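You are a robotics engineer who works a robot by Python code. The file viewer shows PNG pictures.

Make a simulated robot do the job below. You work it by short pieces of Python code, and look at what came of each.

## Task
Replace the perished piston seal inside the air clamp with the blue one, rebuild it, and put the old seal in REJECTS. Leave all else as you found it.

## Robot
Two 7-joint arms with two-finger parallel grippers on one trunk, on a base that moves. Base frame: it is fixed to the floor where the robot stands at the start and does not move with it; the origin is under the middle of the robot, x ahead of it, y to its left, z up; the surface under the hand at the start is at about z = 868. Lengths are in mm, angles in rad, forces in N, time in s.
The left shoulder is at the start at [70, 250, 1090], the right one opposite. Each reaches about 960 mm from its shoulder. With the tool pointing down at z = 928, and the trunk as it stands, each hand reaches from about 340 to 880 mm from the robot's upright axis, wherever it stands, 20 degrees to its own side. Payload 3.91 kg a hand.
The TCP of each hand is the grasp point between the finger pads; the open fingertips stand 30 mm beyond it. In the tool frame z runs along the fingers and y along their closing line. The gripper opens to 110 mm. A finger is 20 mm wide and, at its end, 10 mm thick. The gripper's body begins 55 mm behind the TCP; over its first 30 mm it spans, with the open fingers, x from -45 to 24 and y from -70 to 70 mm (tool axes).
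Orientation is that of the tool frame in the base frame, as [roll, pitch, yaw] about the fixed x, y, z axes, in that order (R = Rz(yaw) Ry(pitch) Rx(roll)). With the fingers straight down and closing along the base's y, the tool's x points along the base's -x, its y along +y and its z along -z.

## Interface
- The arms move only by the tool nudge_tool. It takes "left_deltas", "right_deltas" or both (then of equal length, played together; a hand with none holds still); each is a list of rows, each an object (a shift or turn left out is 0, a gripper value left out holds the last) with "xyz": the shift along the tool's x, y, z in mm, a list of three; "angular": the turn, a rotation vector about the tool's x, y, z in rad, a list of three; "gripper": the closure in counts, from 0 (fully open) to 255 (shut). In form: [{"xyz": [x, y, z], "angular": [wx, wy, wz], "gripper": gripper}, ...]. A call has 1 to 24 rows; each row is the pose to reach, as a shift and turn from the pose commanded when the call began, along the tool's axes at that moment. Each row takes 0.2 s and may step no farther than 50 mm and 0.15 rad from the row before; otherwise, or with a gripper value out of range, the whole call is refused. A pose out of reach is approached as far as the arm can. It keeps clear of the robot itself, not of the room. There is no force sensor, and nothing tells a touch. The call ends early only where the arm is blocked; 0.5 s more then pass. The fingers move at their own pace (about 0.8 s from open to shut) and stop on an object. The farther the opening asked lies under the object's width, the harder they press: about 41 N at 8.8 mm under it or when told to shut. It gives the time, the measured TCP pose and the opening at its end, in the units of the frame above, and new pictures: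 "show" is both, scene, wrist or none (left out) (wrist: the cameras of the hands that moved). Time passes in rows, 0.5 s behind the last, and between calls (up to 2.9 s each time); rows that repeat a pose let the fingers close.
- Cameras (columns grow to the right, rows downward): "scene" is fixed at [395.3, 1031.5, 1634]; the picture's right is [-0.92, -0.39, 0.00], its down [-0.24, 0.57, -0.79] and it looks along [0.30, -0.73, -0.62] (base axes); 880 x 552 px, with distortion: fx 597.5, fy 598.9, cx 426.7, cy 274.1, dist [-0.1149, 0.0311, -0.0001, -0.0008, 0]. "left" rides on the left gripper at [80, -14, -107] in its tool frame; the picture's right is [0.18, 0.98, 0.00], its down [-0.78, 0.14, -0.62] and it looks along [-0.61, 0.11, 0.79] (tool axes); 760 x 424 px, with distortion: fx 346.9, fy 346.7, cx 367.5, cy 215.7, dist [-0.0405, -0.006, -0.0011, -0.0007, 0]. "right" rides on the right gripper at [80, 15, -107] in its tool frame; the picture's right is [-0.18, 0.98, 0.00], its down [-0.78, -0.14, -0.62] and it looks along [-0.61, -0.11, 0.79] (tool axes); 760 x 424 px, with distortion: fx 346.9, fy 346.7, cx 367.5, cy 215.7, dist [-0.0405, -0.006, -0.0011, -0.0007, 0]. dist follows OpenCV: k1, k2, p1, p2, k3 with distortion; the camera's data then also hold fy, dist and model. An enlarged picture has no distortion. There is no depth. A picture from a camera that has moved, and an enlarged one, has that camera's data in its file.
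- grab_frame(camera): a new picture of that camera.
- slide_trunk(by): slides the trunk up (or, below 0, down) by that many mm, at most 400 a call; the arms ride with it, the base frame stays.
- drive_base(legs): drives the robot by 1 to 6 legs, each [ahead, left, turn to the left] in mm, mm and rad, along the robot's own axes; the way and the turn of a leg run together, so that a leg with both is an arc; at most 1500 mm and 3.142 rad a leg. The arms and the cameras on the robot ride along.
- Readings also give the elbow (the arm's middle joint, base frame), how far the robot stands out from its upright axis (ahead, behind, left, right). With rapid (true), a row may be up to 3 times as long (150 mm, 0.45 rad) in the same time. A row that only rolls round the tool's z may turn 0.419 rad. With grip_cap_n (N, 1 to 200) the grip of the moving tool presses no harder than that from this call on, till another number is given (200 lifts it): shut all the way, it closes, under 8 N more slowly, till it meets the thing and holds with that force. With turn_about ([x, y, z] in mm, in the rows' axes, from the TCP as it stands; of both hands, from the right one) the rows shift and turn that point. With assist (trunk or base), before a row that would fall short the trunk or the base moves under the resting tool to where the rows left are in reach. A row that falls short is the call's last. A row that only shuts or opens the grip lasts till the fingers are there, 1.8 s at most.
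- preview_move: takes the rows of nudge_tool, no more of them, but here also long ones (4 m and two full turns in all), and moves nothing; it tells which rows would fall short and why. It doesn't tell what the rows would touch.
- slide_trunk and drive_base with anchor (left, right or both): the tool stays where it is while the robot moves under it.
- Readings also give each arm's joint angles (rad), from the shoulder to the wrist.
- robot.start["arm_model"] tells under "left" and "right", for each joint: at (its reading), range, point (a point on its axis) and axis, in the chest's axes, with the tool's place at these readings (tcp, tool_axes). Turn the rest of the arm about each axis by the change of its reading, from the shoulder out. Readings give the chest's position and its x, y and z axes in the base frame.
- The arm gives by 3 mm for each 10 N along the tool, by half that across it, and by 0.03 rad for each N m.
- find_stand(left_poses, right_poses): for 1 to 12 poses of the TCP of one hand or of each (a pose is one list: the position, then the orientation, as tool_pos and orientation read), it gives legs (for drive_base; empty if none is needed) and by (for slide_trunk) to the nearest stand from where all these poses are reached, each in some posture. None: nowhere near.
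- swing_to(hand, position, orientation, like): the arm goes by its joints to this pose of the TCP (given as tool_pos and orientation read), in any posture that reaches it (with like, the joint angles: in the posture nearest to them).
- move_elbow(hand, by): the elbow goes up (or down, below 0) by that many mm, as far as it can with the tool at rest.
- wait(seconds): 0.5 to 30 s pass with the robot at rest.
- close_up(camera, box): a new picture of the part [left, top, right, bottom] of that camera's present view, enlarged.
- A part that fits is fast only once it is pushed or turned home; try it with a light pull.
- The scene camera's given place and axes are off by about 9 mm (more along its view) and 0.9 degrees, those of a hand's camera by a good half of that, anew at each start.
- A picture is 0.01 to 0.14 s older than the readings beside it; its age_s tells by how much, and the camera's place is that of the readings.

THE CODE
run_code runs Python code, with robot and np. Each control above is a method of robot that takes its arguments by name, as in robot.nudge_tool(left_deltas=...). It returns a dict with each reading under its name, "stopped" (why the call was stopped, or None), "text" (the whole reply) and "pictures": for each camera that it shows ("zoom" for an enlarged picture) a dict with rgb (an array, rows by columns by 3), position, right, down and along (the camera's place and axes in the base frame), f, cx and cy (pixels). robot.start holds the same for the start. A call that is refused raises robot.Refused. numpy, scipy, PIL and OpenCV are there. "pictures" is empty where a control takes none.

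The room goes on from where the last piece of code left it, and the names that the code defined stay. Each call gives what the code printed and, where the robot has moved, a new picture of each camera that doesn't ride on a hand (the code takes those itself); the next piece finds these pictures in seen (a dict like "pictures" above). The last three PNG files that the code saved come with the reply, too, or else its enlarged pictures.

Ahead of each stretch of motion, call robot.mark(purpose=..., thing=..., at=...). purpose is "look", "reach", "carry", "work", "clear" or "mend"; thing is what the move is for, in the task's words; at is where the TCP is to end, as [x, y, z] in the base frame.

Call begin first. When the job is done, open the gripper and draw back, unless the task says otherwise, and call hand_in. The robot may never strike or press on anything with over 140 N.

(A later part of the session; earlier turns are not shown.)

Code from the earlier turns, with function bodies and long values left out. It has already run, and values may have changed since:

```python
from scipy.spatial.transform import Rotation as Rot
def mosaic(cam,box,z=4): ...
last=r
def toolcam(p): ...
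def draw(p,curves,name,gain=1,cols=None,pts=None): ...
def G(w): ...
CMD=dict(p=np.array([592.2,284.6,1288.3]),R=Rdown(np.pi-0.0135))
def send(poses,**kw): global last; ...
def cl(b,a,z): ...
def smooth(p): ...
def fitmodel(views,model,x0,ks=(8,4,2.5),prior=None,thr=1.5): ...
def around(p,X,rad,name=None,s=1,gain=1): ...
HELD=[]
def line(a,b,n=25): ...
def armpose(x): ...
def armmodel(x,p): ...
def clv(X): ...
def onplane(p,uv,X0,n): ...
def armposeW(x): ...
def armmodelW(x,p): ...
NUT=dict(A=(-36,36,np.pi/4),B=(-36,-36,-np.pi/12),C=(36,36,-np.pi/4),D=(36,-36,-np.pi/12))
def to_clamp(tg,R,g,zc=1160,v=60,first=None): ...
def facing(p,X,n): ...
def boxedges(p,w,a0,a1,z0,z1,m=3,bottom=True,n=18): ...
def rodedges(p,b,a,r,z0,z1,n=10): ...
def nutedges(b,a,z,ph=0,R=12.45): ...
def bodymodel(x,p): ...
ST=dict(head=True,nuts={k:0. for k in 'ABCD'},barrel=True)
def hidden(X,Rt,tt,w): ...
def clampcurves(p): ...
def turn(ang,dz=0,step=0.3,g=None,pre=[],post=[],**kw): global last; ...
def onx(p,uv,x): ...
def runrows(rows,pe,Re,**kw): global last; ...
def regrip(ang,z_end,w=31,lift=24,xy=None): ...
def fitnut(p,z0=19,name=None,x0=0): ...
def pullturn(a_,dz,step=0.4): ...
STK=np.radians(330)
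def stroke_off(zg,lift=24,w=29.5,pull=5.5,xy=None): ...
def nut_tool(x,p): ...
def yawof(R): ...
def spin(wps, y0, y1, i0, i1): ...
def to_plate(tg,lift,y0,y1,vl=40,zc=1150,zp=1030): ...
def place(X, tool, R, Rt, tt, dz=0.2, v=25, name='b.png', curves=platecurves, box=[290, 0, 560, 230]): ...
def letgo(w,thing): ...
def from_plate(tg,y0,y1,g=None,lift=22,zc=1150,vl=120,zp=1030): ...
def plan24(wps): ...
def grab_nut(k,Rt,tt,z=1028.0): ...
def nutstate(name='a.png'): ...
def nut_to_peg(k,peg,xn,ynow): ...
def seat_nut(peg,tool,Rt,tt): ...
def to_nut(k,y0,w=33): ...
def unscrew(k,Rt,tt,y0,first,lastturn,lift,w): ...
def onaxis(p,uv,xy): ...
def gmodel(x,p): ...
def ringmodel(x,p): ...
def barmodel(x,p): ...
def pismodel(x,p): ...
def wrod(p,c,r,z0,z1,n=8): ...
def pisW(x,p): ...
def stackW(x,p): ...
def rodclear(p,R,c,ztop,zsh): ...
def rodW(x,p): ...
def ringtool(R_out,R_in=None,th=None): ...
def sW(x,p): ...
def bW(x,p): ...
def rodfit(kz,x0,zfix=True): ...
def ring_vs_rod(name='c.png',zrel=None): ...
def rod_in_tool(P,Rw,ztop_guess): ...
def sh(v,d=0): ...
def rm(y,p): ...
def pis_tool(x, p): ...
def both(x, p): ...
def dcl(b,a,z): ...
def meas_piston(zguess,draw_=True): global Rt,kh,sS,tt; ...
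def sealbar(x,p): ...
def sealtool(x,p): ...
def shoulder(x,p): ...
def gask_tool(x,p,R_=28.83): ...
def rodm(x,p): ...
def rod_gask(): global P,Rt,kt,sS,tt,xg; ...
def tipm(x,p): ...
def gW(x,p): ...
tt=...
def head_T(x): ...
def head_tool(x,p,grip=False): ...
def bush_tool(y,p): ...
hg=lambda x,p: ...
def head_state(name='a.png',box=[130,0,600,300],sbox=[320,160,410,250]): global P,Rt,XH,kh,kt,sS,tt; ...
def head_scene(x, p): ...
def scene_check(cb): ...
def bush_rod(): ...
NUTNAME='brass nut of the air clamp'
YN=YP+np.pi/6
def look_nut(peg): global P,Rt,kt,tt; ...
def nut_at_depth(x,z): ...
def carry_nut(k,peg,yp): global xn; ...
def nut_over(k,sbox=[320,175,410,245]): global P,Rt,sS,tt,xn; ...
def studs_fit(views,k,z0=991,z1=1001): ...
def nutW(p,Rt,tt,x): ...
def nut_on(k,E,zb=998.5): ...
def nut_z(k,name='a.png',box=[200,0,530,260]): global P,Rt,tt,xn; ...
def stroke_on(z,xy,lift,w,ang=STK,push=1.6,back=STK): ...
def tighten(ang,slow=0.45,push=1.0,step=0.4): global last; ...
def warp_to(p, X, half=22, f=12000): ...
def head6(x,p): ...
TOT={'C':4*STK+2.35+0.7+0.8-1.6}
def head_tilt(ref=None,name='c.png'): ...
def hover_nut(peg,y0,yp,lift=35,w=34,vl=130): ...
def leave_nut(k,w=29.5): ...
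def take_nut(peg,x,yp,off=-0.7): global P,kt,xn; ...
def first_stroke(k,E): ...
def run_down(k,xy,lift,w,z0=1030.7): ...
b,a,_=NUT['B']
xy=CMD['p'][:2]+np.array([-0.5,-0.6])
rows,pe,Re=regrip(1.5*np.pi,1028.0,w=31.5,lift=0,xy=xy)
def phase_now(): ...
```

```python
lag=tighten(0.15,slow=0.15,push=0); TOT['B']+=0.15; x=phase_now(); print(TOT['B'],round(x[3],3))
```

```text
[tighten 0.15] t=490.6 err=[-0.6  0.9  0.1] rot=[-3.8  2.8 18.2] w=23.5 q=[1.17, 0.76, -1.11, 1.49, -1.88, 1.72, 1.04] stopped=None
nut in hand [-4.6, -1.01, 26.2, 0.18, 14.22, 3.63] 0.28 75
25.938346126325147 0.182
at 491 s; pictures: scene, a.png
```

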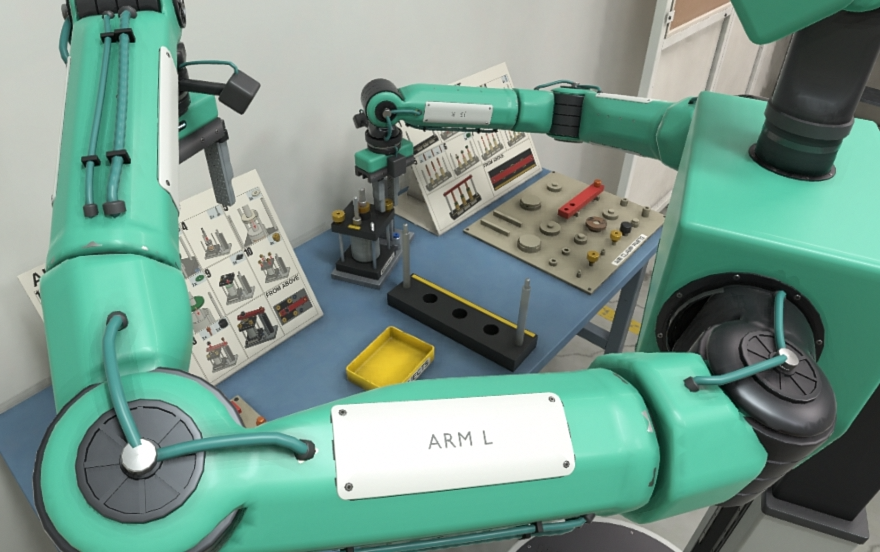

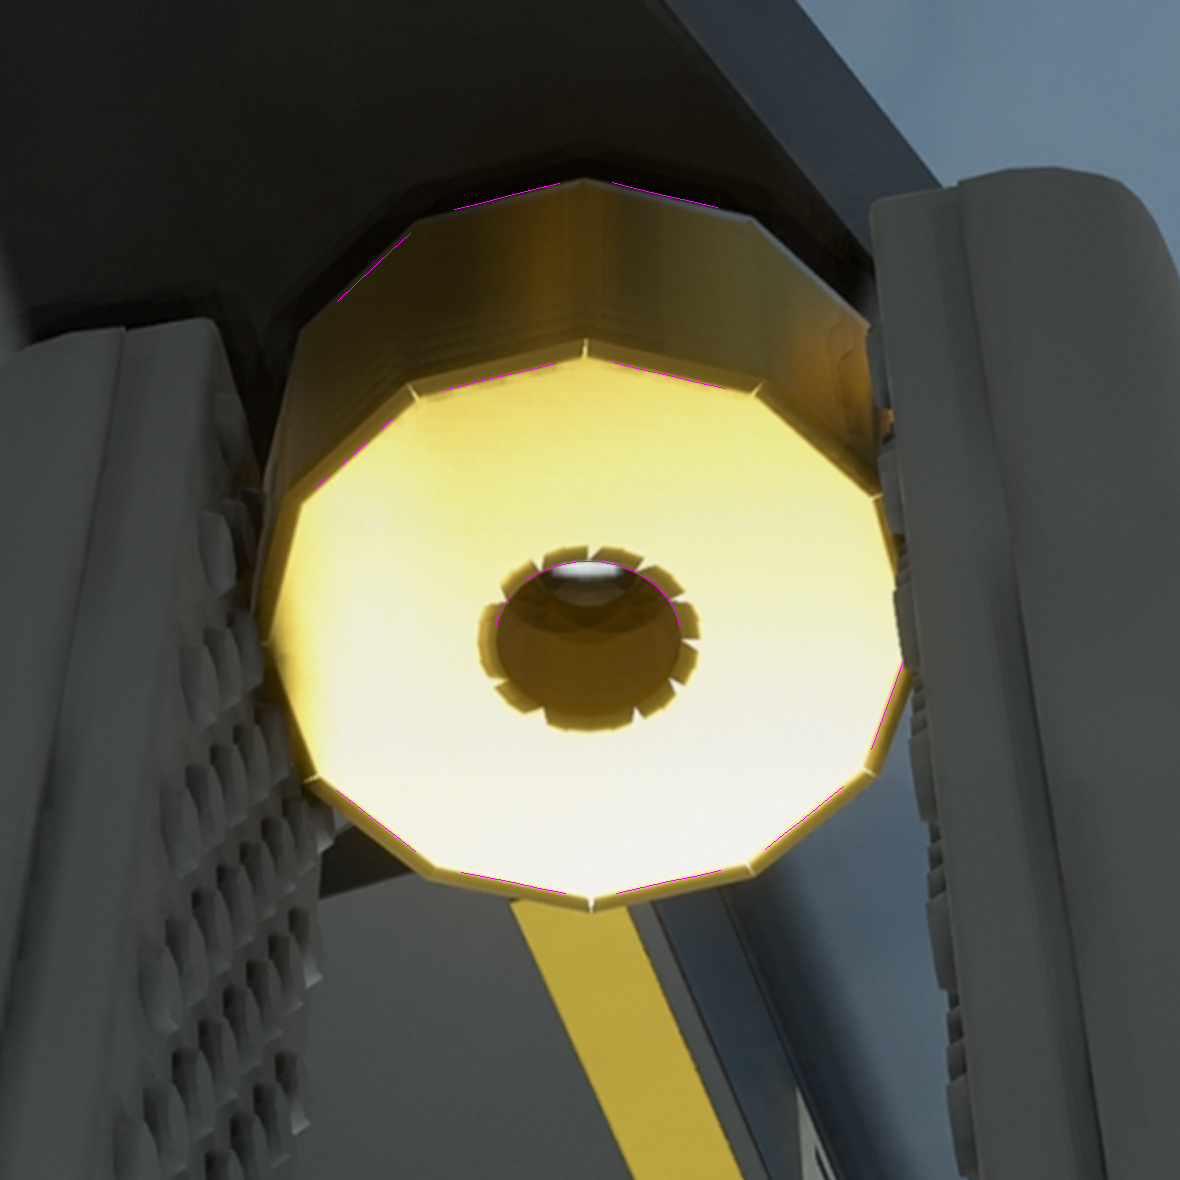

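```python
def pull_check(k,back=0.08,dz=4):
    z0=last['right_tool_pos'][2]; p0=CMD['p'].copy(); Rb=CMD['R']@Rot.from_rotvec([0,0,-back]).as_matrix()
    send([(p0+[0,0,dz+1],Rb,None)]); rise=last['right_tool_pos'][2]-z0; print('pull: asked',dz+1,'rose',round(rise,1)); return rise
def leave_nut(k,w=29.5,down=0):
    robot.mark(purpose='clear',thing=NUTNAME,at=(CMD['p']+[0,0,60]).tolist())
    send([(CMD['p']-[0,0,down],CMD['R'],G(w))]); HELD[:]=[]; ST['nuts'][k]=None
rise=pull_check('B',back=0.02)
assert rise<2.5
leave_nut('B',31.5)
xn=hover_nut('n1',yawof(CMD['R']),YN,lift=30)
```

```text
[1 rows] t=491.1 cmd=[ 856.6  123.1 1032. ] err=[-0.5  0.8 -4.9] rot=[-1.7  5.1  3.2] w=23.5 q=[1.17, 0.76, -1.11, 1.49, -1.88, 1.72, 1.03] chestz=1283.5
pull: asked 5 rose 0.0
[1 rows] t=491.8 cmd=[ 856.6  123.1 1032. ] err=[-1.7 -0.8 -0.9] rot=[4.1 0.4 1.2] w=31.3 q=[1.17, 0.76, -1.1, 1.5, -1.87, 1.72, 1.03] chestz=1284.8
[[857.0, 123.0, 1041.0], [857.0, 123.0, 1064.0], [856.0, 123.0, 1098.0], [840.0, 114.0, 1115.0], [808.0, 96.0, 1110.0], [773.0, 76.0, 1100.0], [737.0, 56.0, 1091.0], [701.0, 36.0, 1082.0], [665.0, 16.0, 1073.0], [630.0, -4.0, 1064.0], [594.0, -24.0, 1054.0], [558.0, -44.0, 1045.0], [522.0, -64.0, 1036.0], [487.0, -84.0, 1027.0], [452.0, -103.0, 1017.0], [428.0, -116.0, 1005.0], [417.0, -122.0, 978.0], [417.0, -122.0, 958.0], [417.0, -122.0, 947.0], [417.0, -122.0, 939.0]]
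[20 rows] t=496.9 cmd=[ 417.4 -122.3  939. ] err=[ 0.9 -1.8  0.3] rot=[-3.2  1.   3.7] w=34.3 q=[0.9, 2.01, -1.64, 2.22, -1.79, 0.86, -1.49] chestz=1282.1
locate: n 90 of 90 med 0.03 vs reading [0.2 0.5 0.1] [ 0.3 -0.  -0. ] | vs cmd [1.68, -2.24, 0.57] [-1.8 -2.3  2.3]
expected [ 1.7 -1.8 41.9] nut [-0.81, -1.71, 47.0, 0.25, 12.96, 3.53] 0.35 75
at 497 s; pictures: scene, a.png
```

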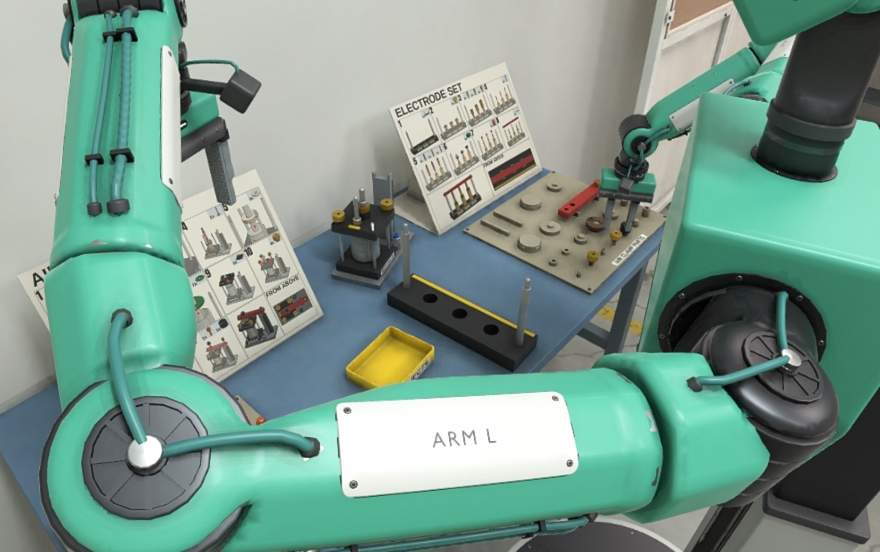

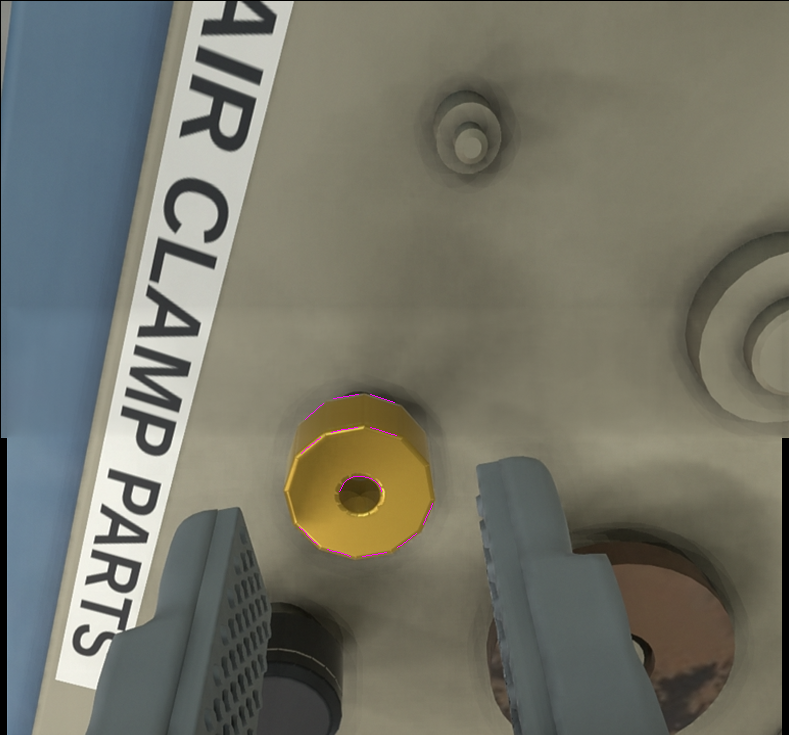

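```python
take_nut('n1',xn,YN,off=-1.6)
E=carry_nut('A','n1',YN)
```

```text
nut at [ 1.9 -1.1 41.9]
[5 rows] t=498.8 cmd=[ 416.3 -122.2  915.3] err=[ 1.  -2.6 -0.4] rot=[-3.2  1.   3.7] w=23.2 q=[0.88, 1.96, -1.68, 2.19, -1.85, 0.81, -1.45] chestz=1282.1
nut in hand [0.13, -0.26, 18.92, 0.25, 12.62, 3.49] 0.18 75
  -> [0.27, -0.23, 18.7]
[[416.0, -122.0, 923.0], [416.0, -122.0, 938.0], [417.0, -122.0, 968.0], [434.0, -109.0, 996.0], [467.0, -86.0, 1010.0], [502.0, -60.0, 1021.0], [538.0, -34.0, 1032.0], [573.0, -8.0, 1043.0], [609.0, 17.0, 1053.0], [644.0, 43.0, 1064.0], [680.0, 69.0, 1075.0], [715.0, 95.0, 1086.0], [751.0, 121.0, 1096.0], [786.0, 146.0, 1107.0], [822.0, 172.0, 1118.0], [849.0, 192.0, 1117.0], [855.0, 196.0, 1086.0], [855.0, 196.0, 1068.0], [855.0, 196.0, 1056.0], [855.0, 196.0, 1049.0]]
every row is in reach
[20 rows] t=503.8 cmd=[ 854.9  196.2 1048.7] err=[-2.1  1.3 -0.2] rot=[ 0.4  2.5 -0.8] w=23.2 q=[1.31, 0.68, -1.28, 1.53, -1.78, 1.68, -2.88] chestz=1282.9
locate: n 103 of 136 med 0.3 vs reading [ 1.9 -1.4  1.3] [ 0.9 -3.6 -1.5] | vs cmd [-0.58, 0.48, 0.96] [ 1.9  0.4 -3.2]
nut in hand [0.99, -0.12, 17.8, 0.26, 12.03, 3.31] 0.19 75
  same depth [0.41, -0.24, 18.7]
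nut bottom vs stud [0.47, 0.44, 1011.46]
at 504 s; pictures: scene, c.png, a.png, b.png
```

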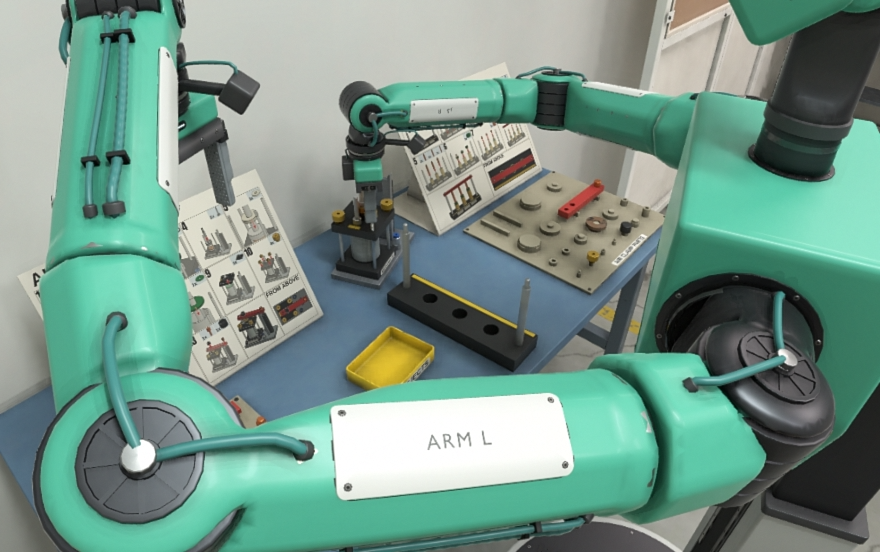

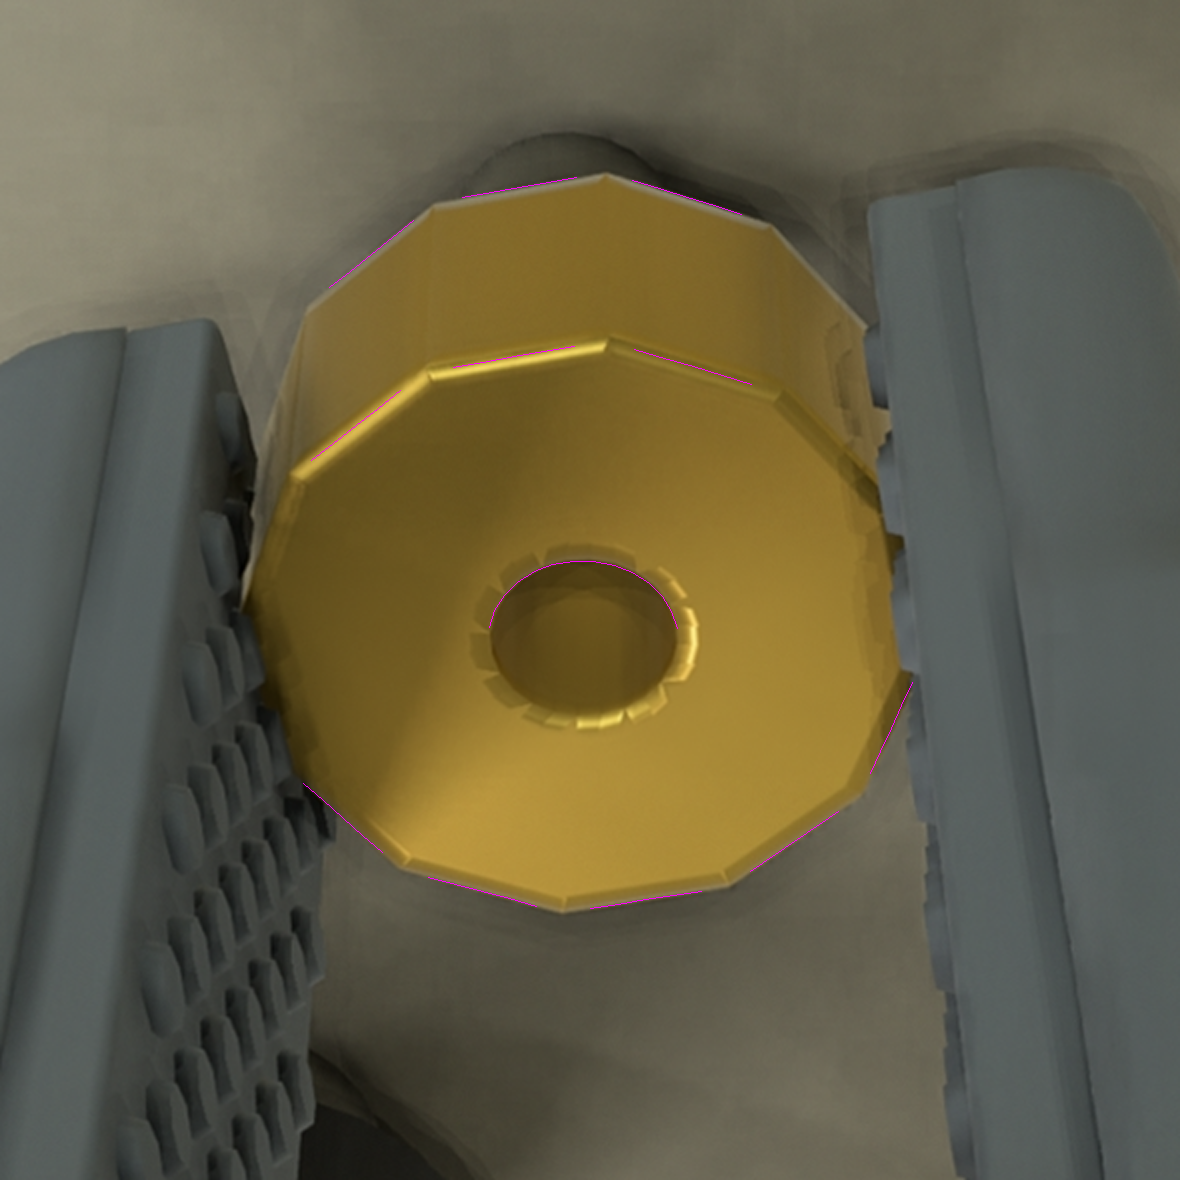

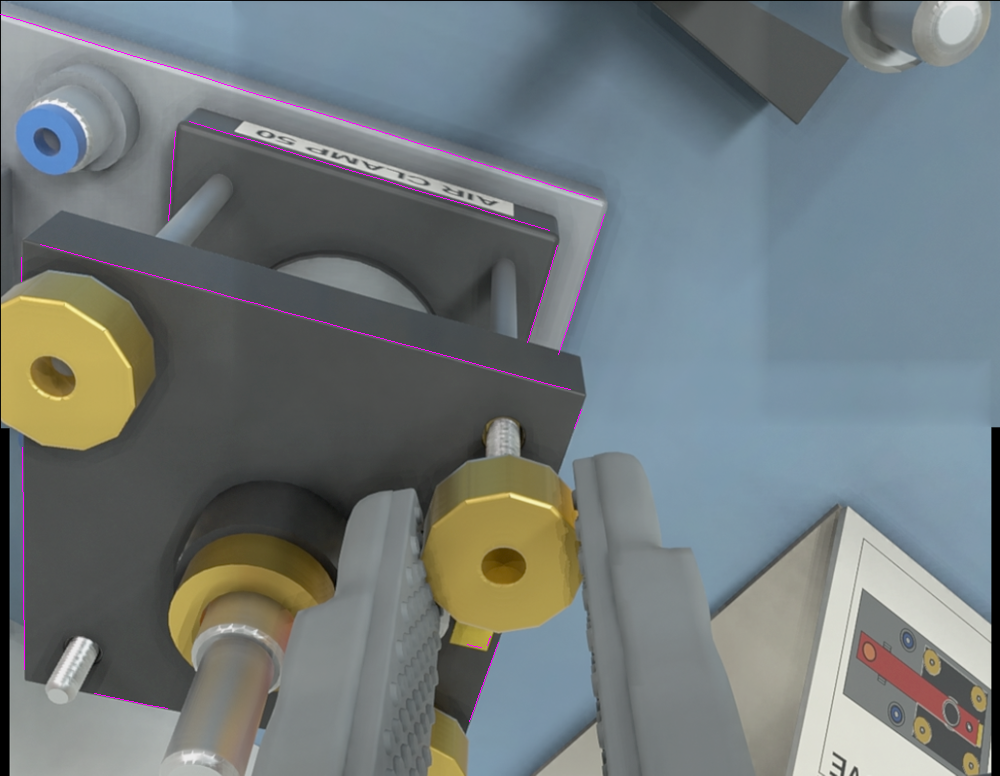

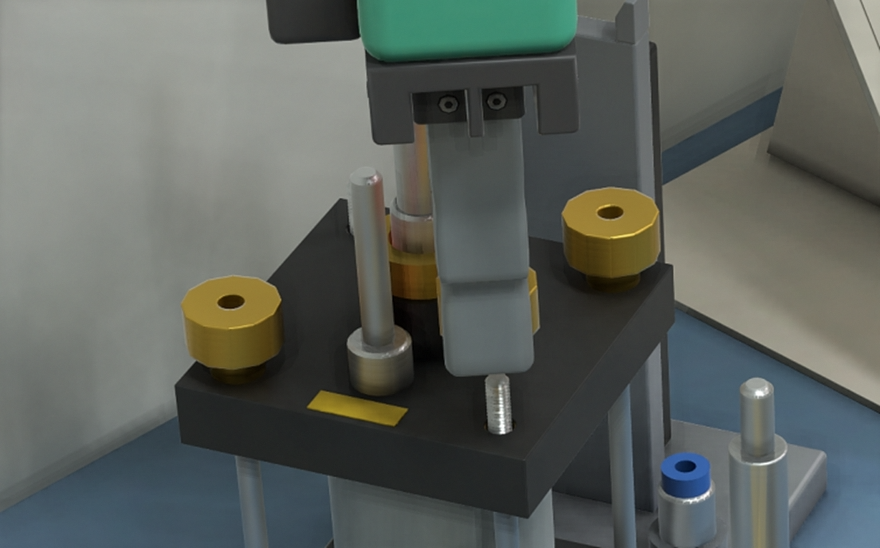

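```python
E=nut_on('A',E+[0.25,0.05,0])
assert E[2]<1000 and np.hypot(*E[:2])<1.0
bias=tt-CMD['p']; print(bias)
x=first_stroke('A',E)
```

```text
[4 rows] t=504.9 cmd=[ 854.3  195.7 1035.7] err=[-1.5  1.   0.2] rot=[ 0.4  2.5 -0.8] w=23.2 q=[1.29, 0.68, -1.29, 1.52, -1.8, 1.66, -2.88] chestz=1282.9
locate: n 91 of 140 med 0.26 vs reading [ 0.8 -0.5  0.2] [ 1.8 -5.4 -0.3] | vs cmd [-0.71, 1.24, 0.88] [ 2.2 -1.8 -1.7]
nut in hand [0.99, -0.13, 17.78, 0.25, 12.11, 3.32] 0.24 75
  same depth [0.4, -0.25, 18.7]
nut bottom vs stud [-0.11, 0.83, 998.42]
[-0.7  1.2  0.9]
[18 rows] t=508.9 cmd=[ 854.   195.5 1028. ] err=[-1.7  0.4  1.1] rot=[-1.4  1.5  9.6] w=23.2 q=[1.08, 0.6, -0.96, 1.52, -2.0, 1.84, 2.8]
locate: n 51 of 122 med 0.22 vs reading [1.8 0.  1.3] [ 1.4 -4.3 -0. ] | vs cmd [-0.89, 1.09, 2.91] [ 0.2 -0.1  8.4]
nut in hand [1.14, -0.04, 17.67, 0.25, 11.9, 3.27] 0.07 75
   nut top z: by size 1013.26 by axis 1011.84 | tcp vs stud [-0.3, 0.75, 1030.93] phase 0.255
at 509 s; pictures: scene, b.png, a.png
```

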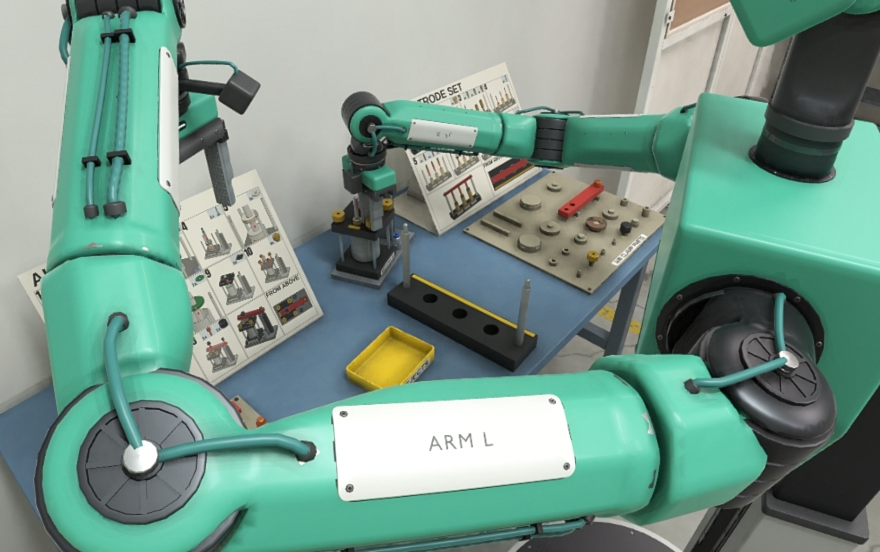

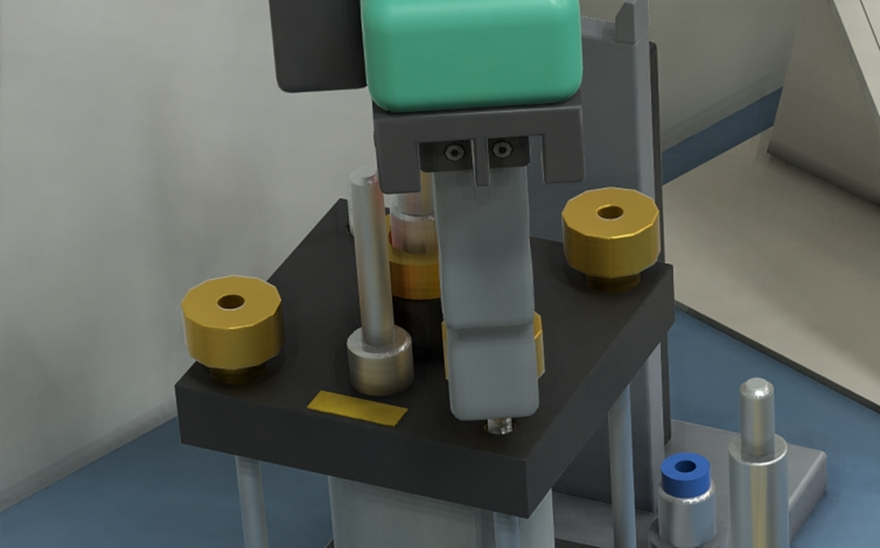

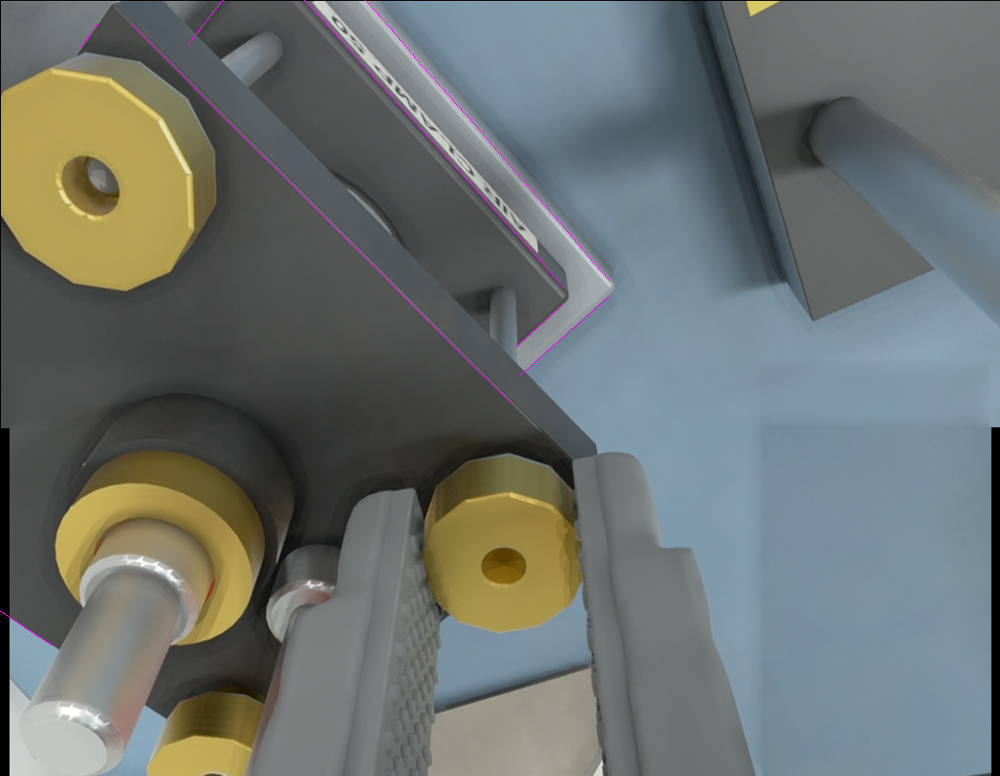

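```python
xy=np.array([853.9,195.0])
run_down('A',xy,24,29.5,z0=1030.2)
```

```text
[22 rows] t=514.2 cmd=[ 853.9  195.  1030.2] err=[-1.5  0.4 -1.2] rot=[0.2 4.8 5.2] w=23.2 q=[1.36, 0.7, -1.4, 1.52, -1.74, 1.59, -2.88]
[16 rows] t=517.8 cmd=[ 853.9  195.  1028.6] err=[-2.2  1.7  0.8] rot=[-0.8 -1.4  3.6] w=23.2 q=[1.09, 0.61, -0.98, 1.52, -1.99, 1.82, 2.82]
locate: n 47 of 121 med 0.22 vs reading [ 1.7 -0.3  0.3] [ 0.2 -3.6  0.4] | vs cmd [-0.97, 1.99, 1.28] [ 1.4 -2.   2.5]
nut in hand [0.82, -0.06, 17.67, 0.25, 11.97, 3.29] 0.2 75
   nut top z: by size 1012.21 by axis 1011.56 | tcp vs stud [-0.45, 1.12, 1029.88] phase 0.252
[21 rows] t=522.9 cmd=[ 853.9  195.  1029.3] err=[-2.3  0.7 -0.6] rot=[1.2 3.  8.2] w=23.2 q=[1.36, 0.7, -1.41, 1.52, -1.73, 1.58, -2.88]
[16 rows] t=526.5 cmd=[ 853.9  195.  1027.7] err=[-2.1 -0.2  0.7] rot=[-0.8 -1.4  3.6] w=23.2 q=[1.09, 0.62, -1.0, 1.52, -1.98, 1.81, 2.82]
[21 rows] t=531.9 cmd=[ 853.9  195.  1028.4] err=[-1.8  0.1  0.5] rot=[-0.5  2.   8.2] w=23.2 q=[1.35, 0.7, -1.4, 1.52, -1.74, 1.59, -2.88]
[16 rows] t=535.5 cmd=[ 853.9  195.  1026.8] err=[-1.9  0.1  1.2] rot=[-1.9  0.6  2.6] w=23.2 q=[1.08, 0.61, -0.97, 1.52, -2.0, 1.83, 2.81]
locate: n 47 of 121 med 0.21 vs reading [ 1.2 -0.1  0.6] [ 0.6 -4.8 -0.7] | vs cmd [-1.13, 1.85, 1.89] [ 0.1 -1.7  0.7]
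nut in hand [0.43, -0.06, 18.37, 0.26, 11.97, 3.28] 0.2 75
   nut top z: by size 1010.28 by axis 1009.85 | tcp vs stud [-0.62, 0.99, 1028.65] phase 0.257
at 536 s; pictures: scene, a.png, b.png
```

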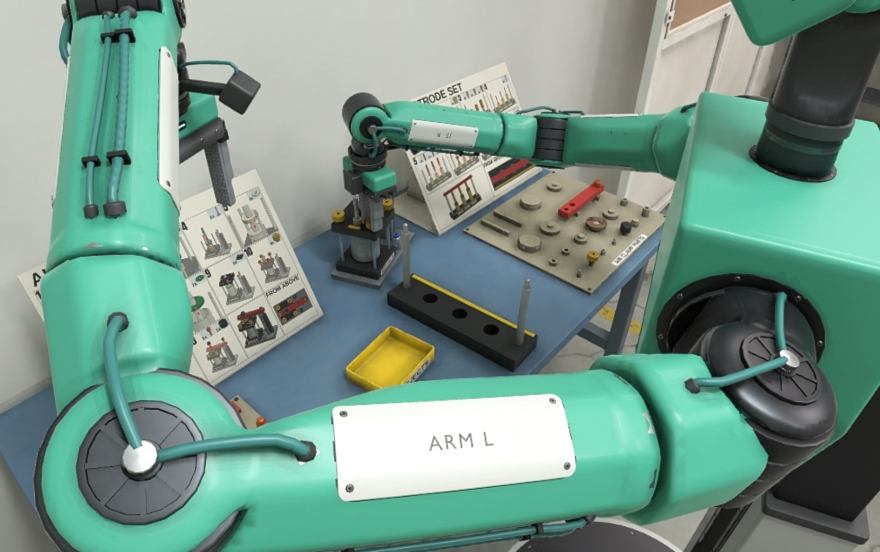

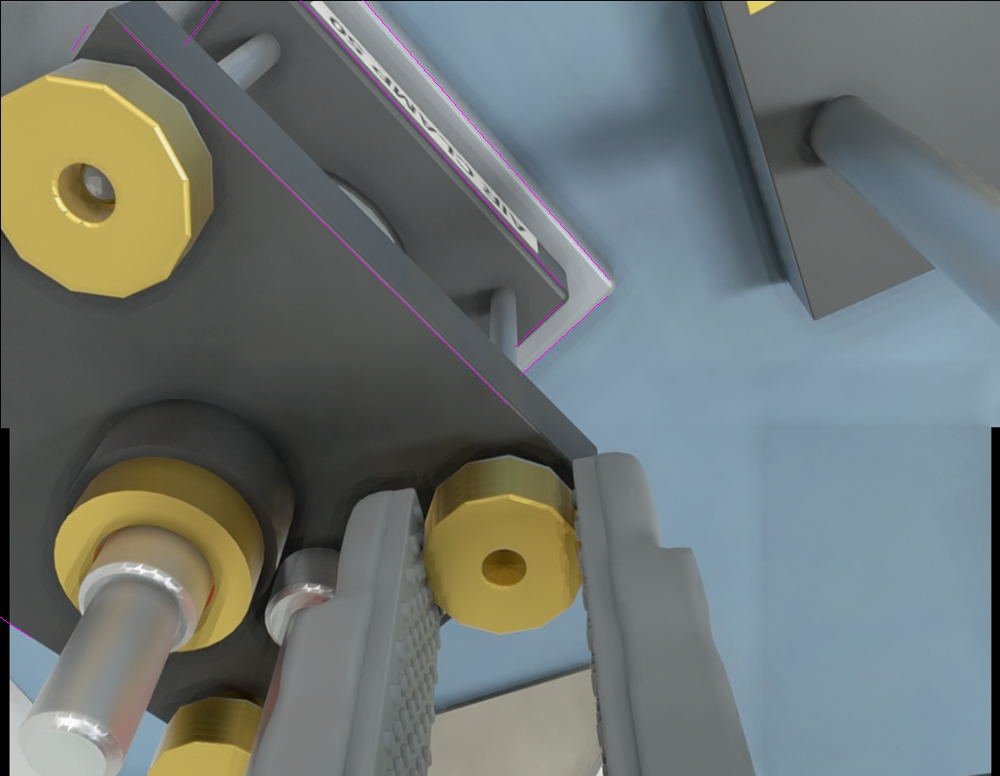

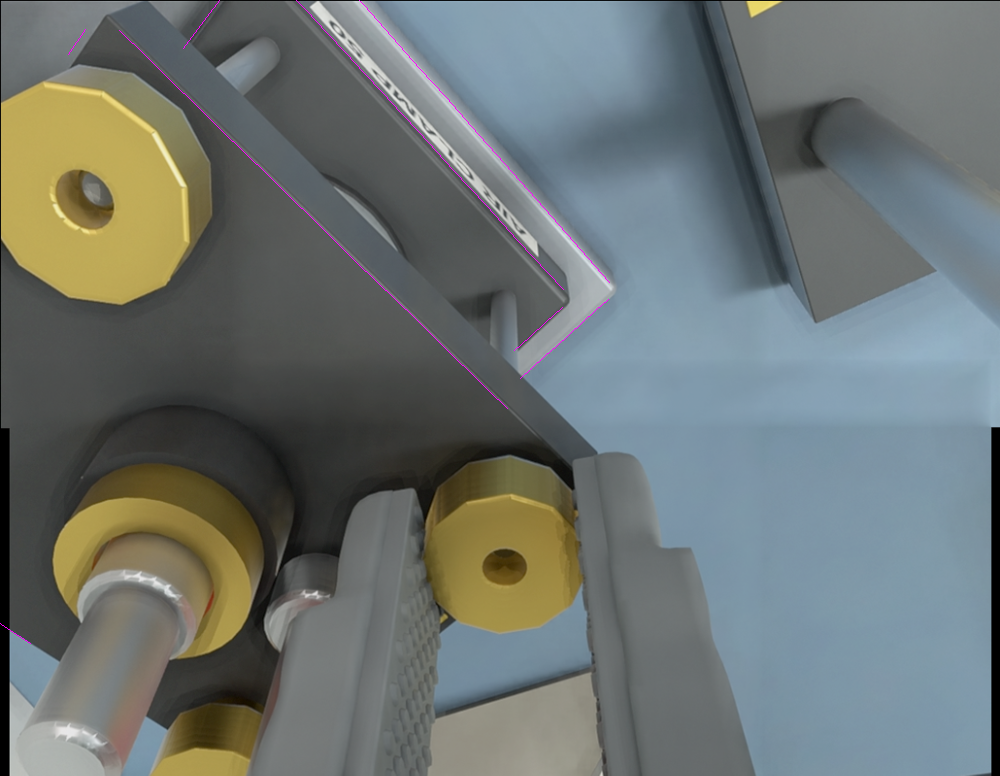

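```python
rows,pe,Re=regrip(1.5*np.pi,1027.5,w=29.5,lift=24,xy=xy); runrows(rows,pe,Re)
lag=tighten(2.6,slow=0.6); TOT['A']+=2.6; x=phase_now(); print(TOT['A'],round(x[3],3))
s_=head_tilt()
```

```text
[18 rows] t=539.9 cmd=[ 853.9  195.  1027.5] err=[-1.6  0.4  0.6] rot=[-2.7  0.4  9.2] w=23.2 q=[1.33, 0.69, -1.36, 1.52, -1.77, 1.61, -1.84]
[tighten 2.60] t=542.7 err=[-2.5  0.7  1.5] rot=[0.5 3.  8.2] w=23.2 q=[1.22, 0.67, -1.19, 1.52, -1.86, 1.7, 0.74] stopped=None
nut in hand [-3.81, -0.93, 25.68, 0.26, 14.94, 3.66] 0.21 64
25.63834612632515 0.255
flat [1.75, -2.73, 969.95] [-0.3, -5.2, -0.8] 0.34 124
now [0.29, -0.13, 971.84] [0.7, -4.0, 4.0] 0.24 107
at 543 s; pictures: scene, a.png, b.png, c.png
```

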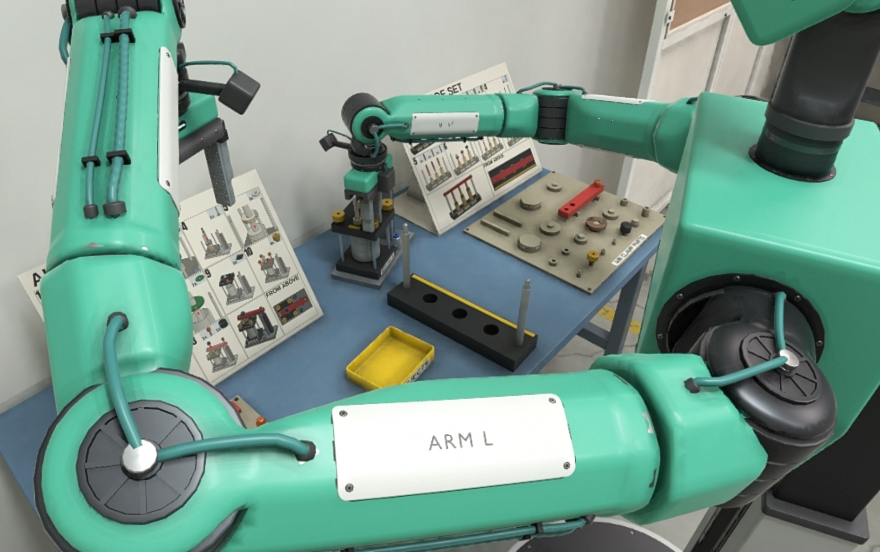

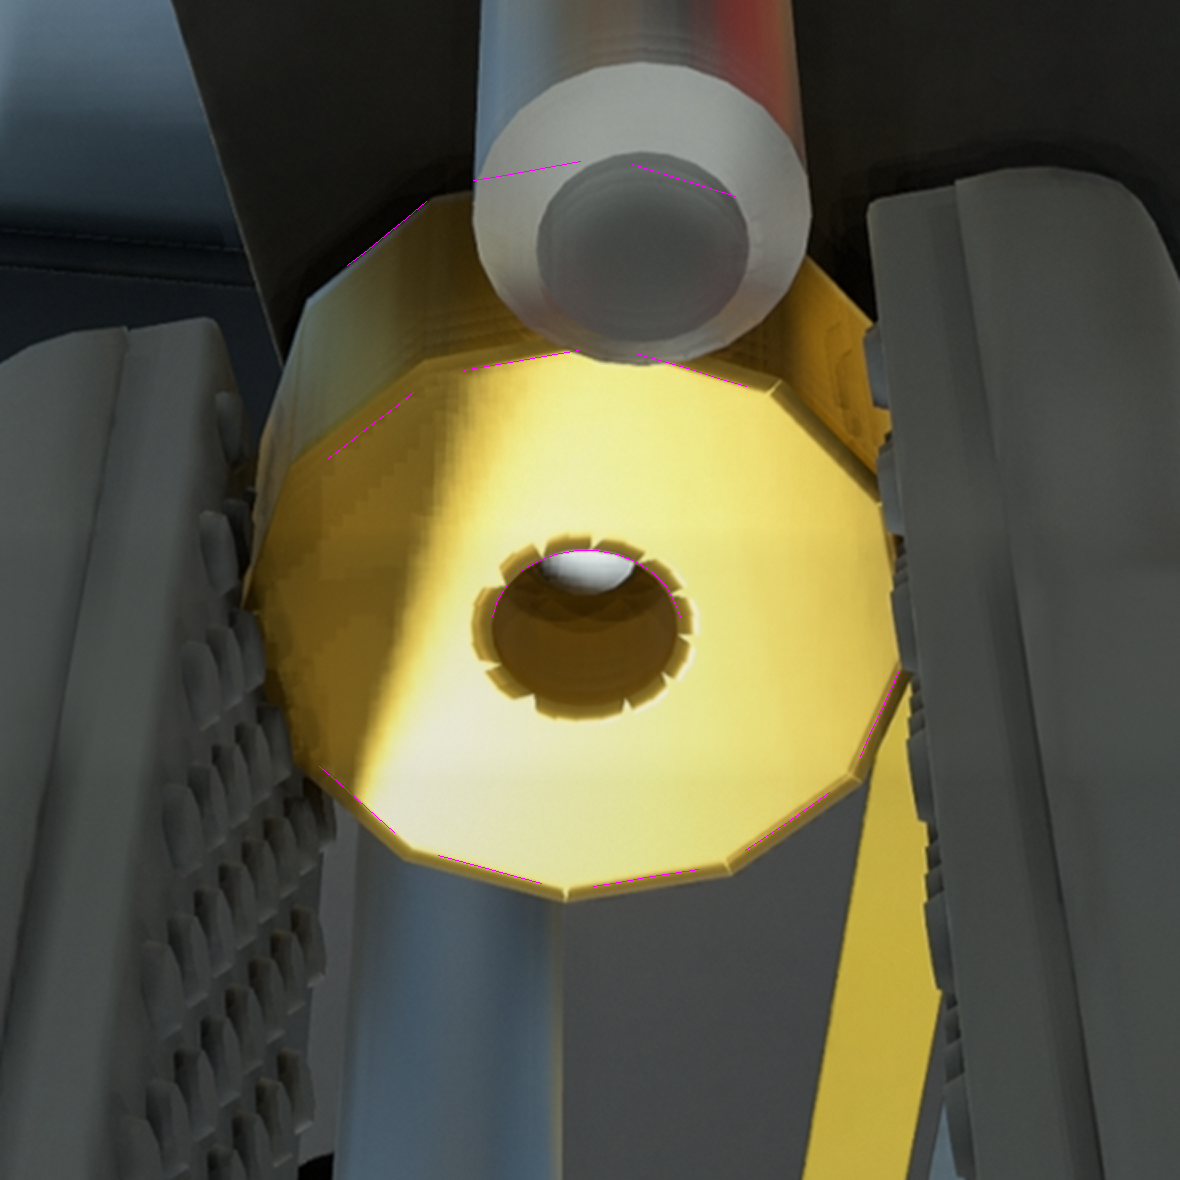

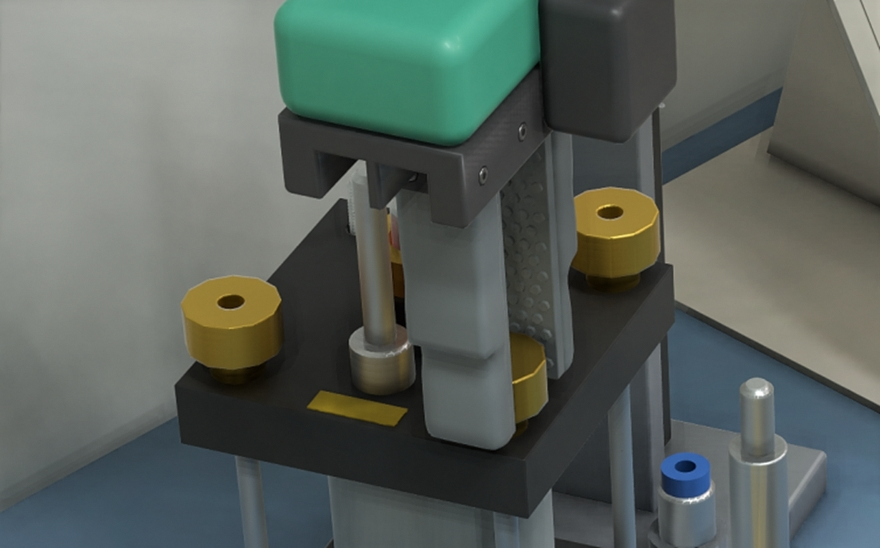

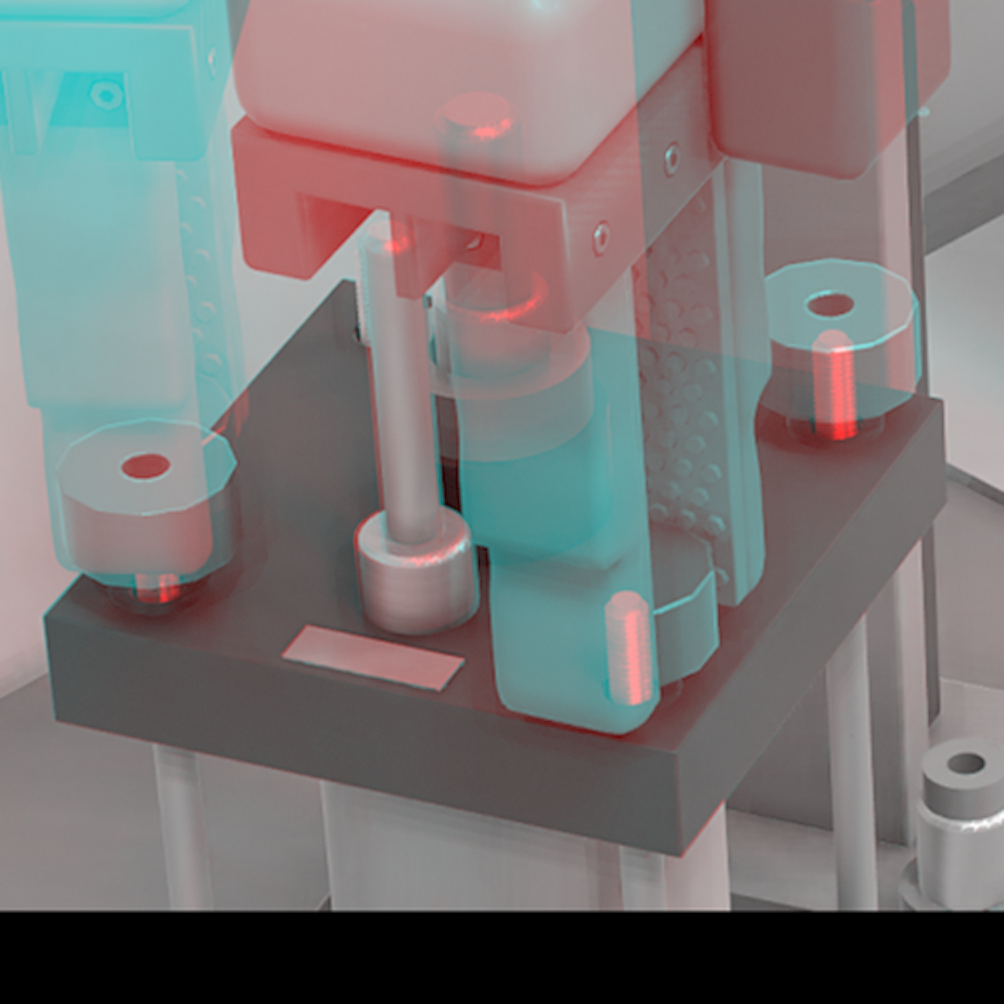

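```python
def nut_phase():
    # angle of the far corners of the nut's top face, which stay clear of glare and of the guide pin
    P=mosaic('right',[310,130,430,250],6); kt=toolcam(P); smooth(kt)
    def m(x,p):
        ed=lambda k:line((x[0]+x[4]*np.cos(np.pi/6*k+x[3]),x[1]+x[4]*np.sin(np.pi/6*k+x[3]),x[2]),(x[0]+x[4]*np.cos(np.pi/6*(k+1)+x[3]),x[1]+x[4]*np.sin(np.pi/6*(k+1)+x[3]),x[2]),9)[1:8]
        return [ed(k) for k in(3,4,5,6,7,-2,-1,0)]
    best=None
    for ph in(0.26,0.15,0.03):
        for dx in(-1,0,1):
            x,e,n=fitmodel([kt],m,[dx,0,18.5,ph,12.4],ks=(12,6,3),prior=[3,0.5,0.01,0.3,0.3])
            if best is None or e/n<best[1]/best[2]: best=(x,e,n)
    x,e,n=best; print('phase',round(x[3],3),np.round(x,2).tolist(),round(e,2),n); q=around(kt,(0,0,22),20,s=1.2); draw(q,m(x,q),'a.png'); return x[3]
for i in range(3):
    lag=tighten(0.25,slow=0.25,push=0); TOT['A']+=0.25; ph=nut_phase(); print(TOT['A'])
    if ph<0.215: break
```

```text
[tighten 0.25] t=543.4 err=[-2.2  0.8  1.5] rot=[-0.9  3.3 16.2] w=23.2 q=[1.2, 0.66, -1.18, 1.52, -1.87, 1.71, 0.98] stopped=None
phase 0.208 [0.6, -0.09, 18.5, 0.21, 11.85] 0.17 60
25.88834612632515
at 543 s; pictures: scene, a.png
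```

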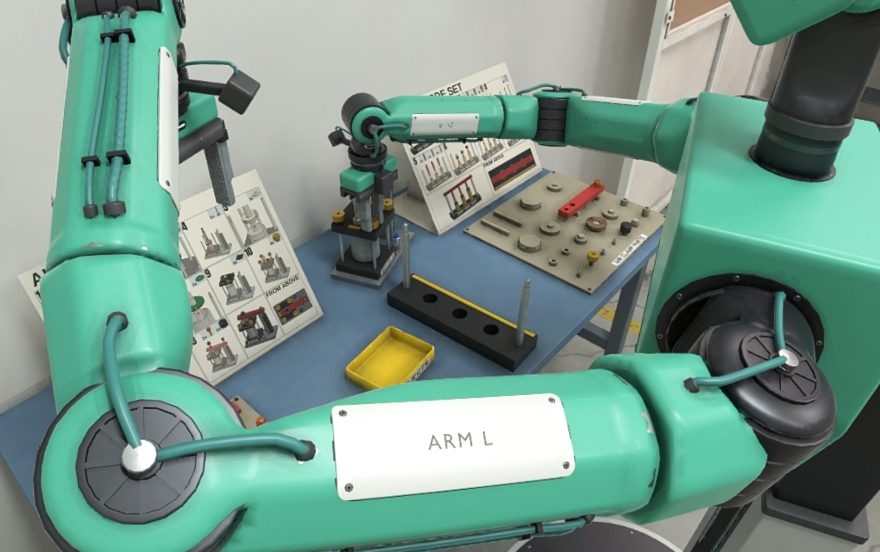

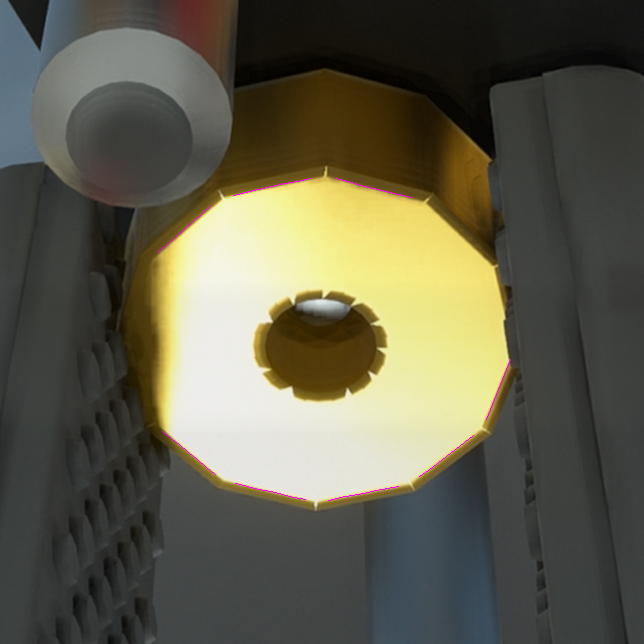

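```python
lag=tighten(0.1,slow=0.1,push=0); TOT['A']+=0.1; ph=nut_phase()
rise=pull_check('A',back=0.02,dz=3); assert rise<2.5
leave_nut('A',29.5)
xn=hover_nut('n3',yawof(CMD['R']),YN,lift=30)
```

```text
[tighten 0.10] t=544.1 err=[-2.2  0.8  1.5] rot=[-2.8 -3.3 -3.8] w=23.3 q=[1.2, 0.66, -1.17, 1.53, -1.88, 1.72, 1.1] stopped=None
phase 0.179 [0.44, -0.06, 18.5, 0.18, 11.9] 0.16 57
[1 rows] t=544.7 cmd=[ 853.9  195.  1030.5] err=[-2.   0.8 -2.5] rot=[ -1.2   4.6 -19.8] w=23.3 q=[1.2, 0.66, -1.17, 1.52, -1.87, 1.72, 1.1] chestz=1283.2
pull: asked 4 rose 0.0
[1 rows] t=545.5 cmd=[ 853.9  195.  1030.5] err=[-0.5  0.1  0.8] rot=[  2.1   4.6 -13.8] w=29.3 q=[1.2, 0.66, -1.16, 1.52, -1.87, 1.72, 1.09] chestz=1283.4
[[854.0, 195.0, 1039.0], [854.0, 195.0, 1063.0], [853.0, 195.0, 1098.0], [837.0, 186.0, 1115.0], [806.0, 169.0, 1108.0], [770.0, 149.0, 1098.0], [735.0, 130.0, 1089.0], [699.0, 111.0, 1079.0], [664.0, 92.0, 1069.0], [628.0, 72.0, 1059.0], [593.0, 53.0, 1049.0], [557.0, 34.0, 1039.0], [522.0, 14.0, 1029.0], [487.0, -4.0, 1019.0], [463.0, -18.0, 1006.0], [451.0, -24.0, 979.0], [451.0, -24.0, 959.0], [451.0, -24.0, 947.0], [451.0, -24.0, 939.0]]
[19 rows] t=549.9 cmd=[451.4 -23.9 939. ] err=[-4.   4.4  0.5] rot=[  1.7   1.9 -15.3] w=34.1 q=[0.84, 1.83, -1.54, 2.4, -1.99, 1.0, -1.05] chestz=1280.3
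locate: n 269 of 270 med 0.22 vs reading [ 0.6  1.  -0. ] [ 0.5 -2.7 -3.5] | vs cmd [-2.69, 4.94, -0.35] [  3.3  -2.4 -20.7]
expected [-6.4  1.2 41.1] nut [-7.45, 0.82, 43.01, 0.23, 12.39, 3.42] 0.29 75
at 550 s; pictures: scene, a.png
```

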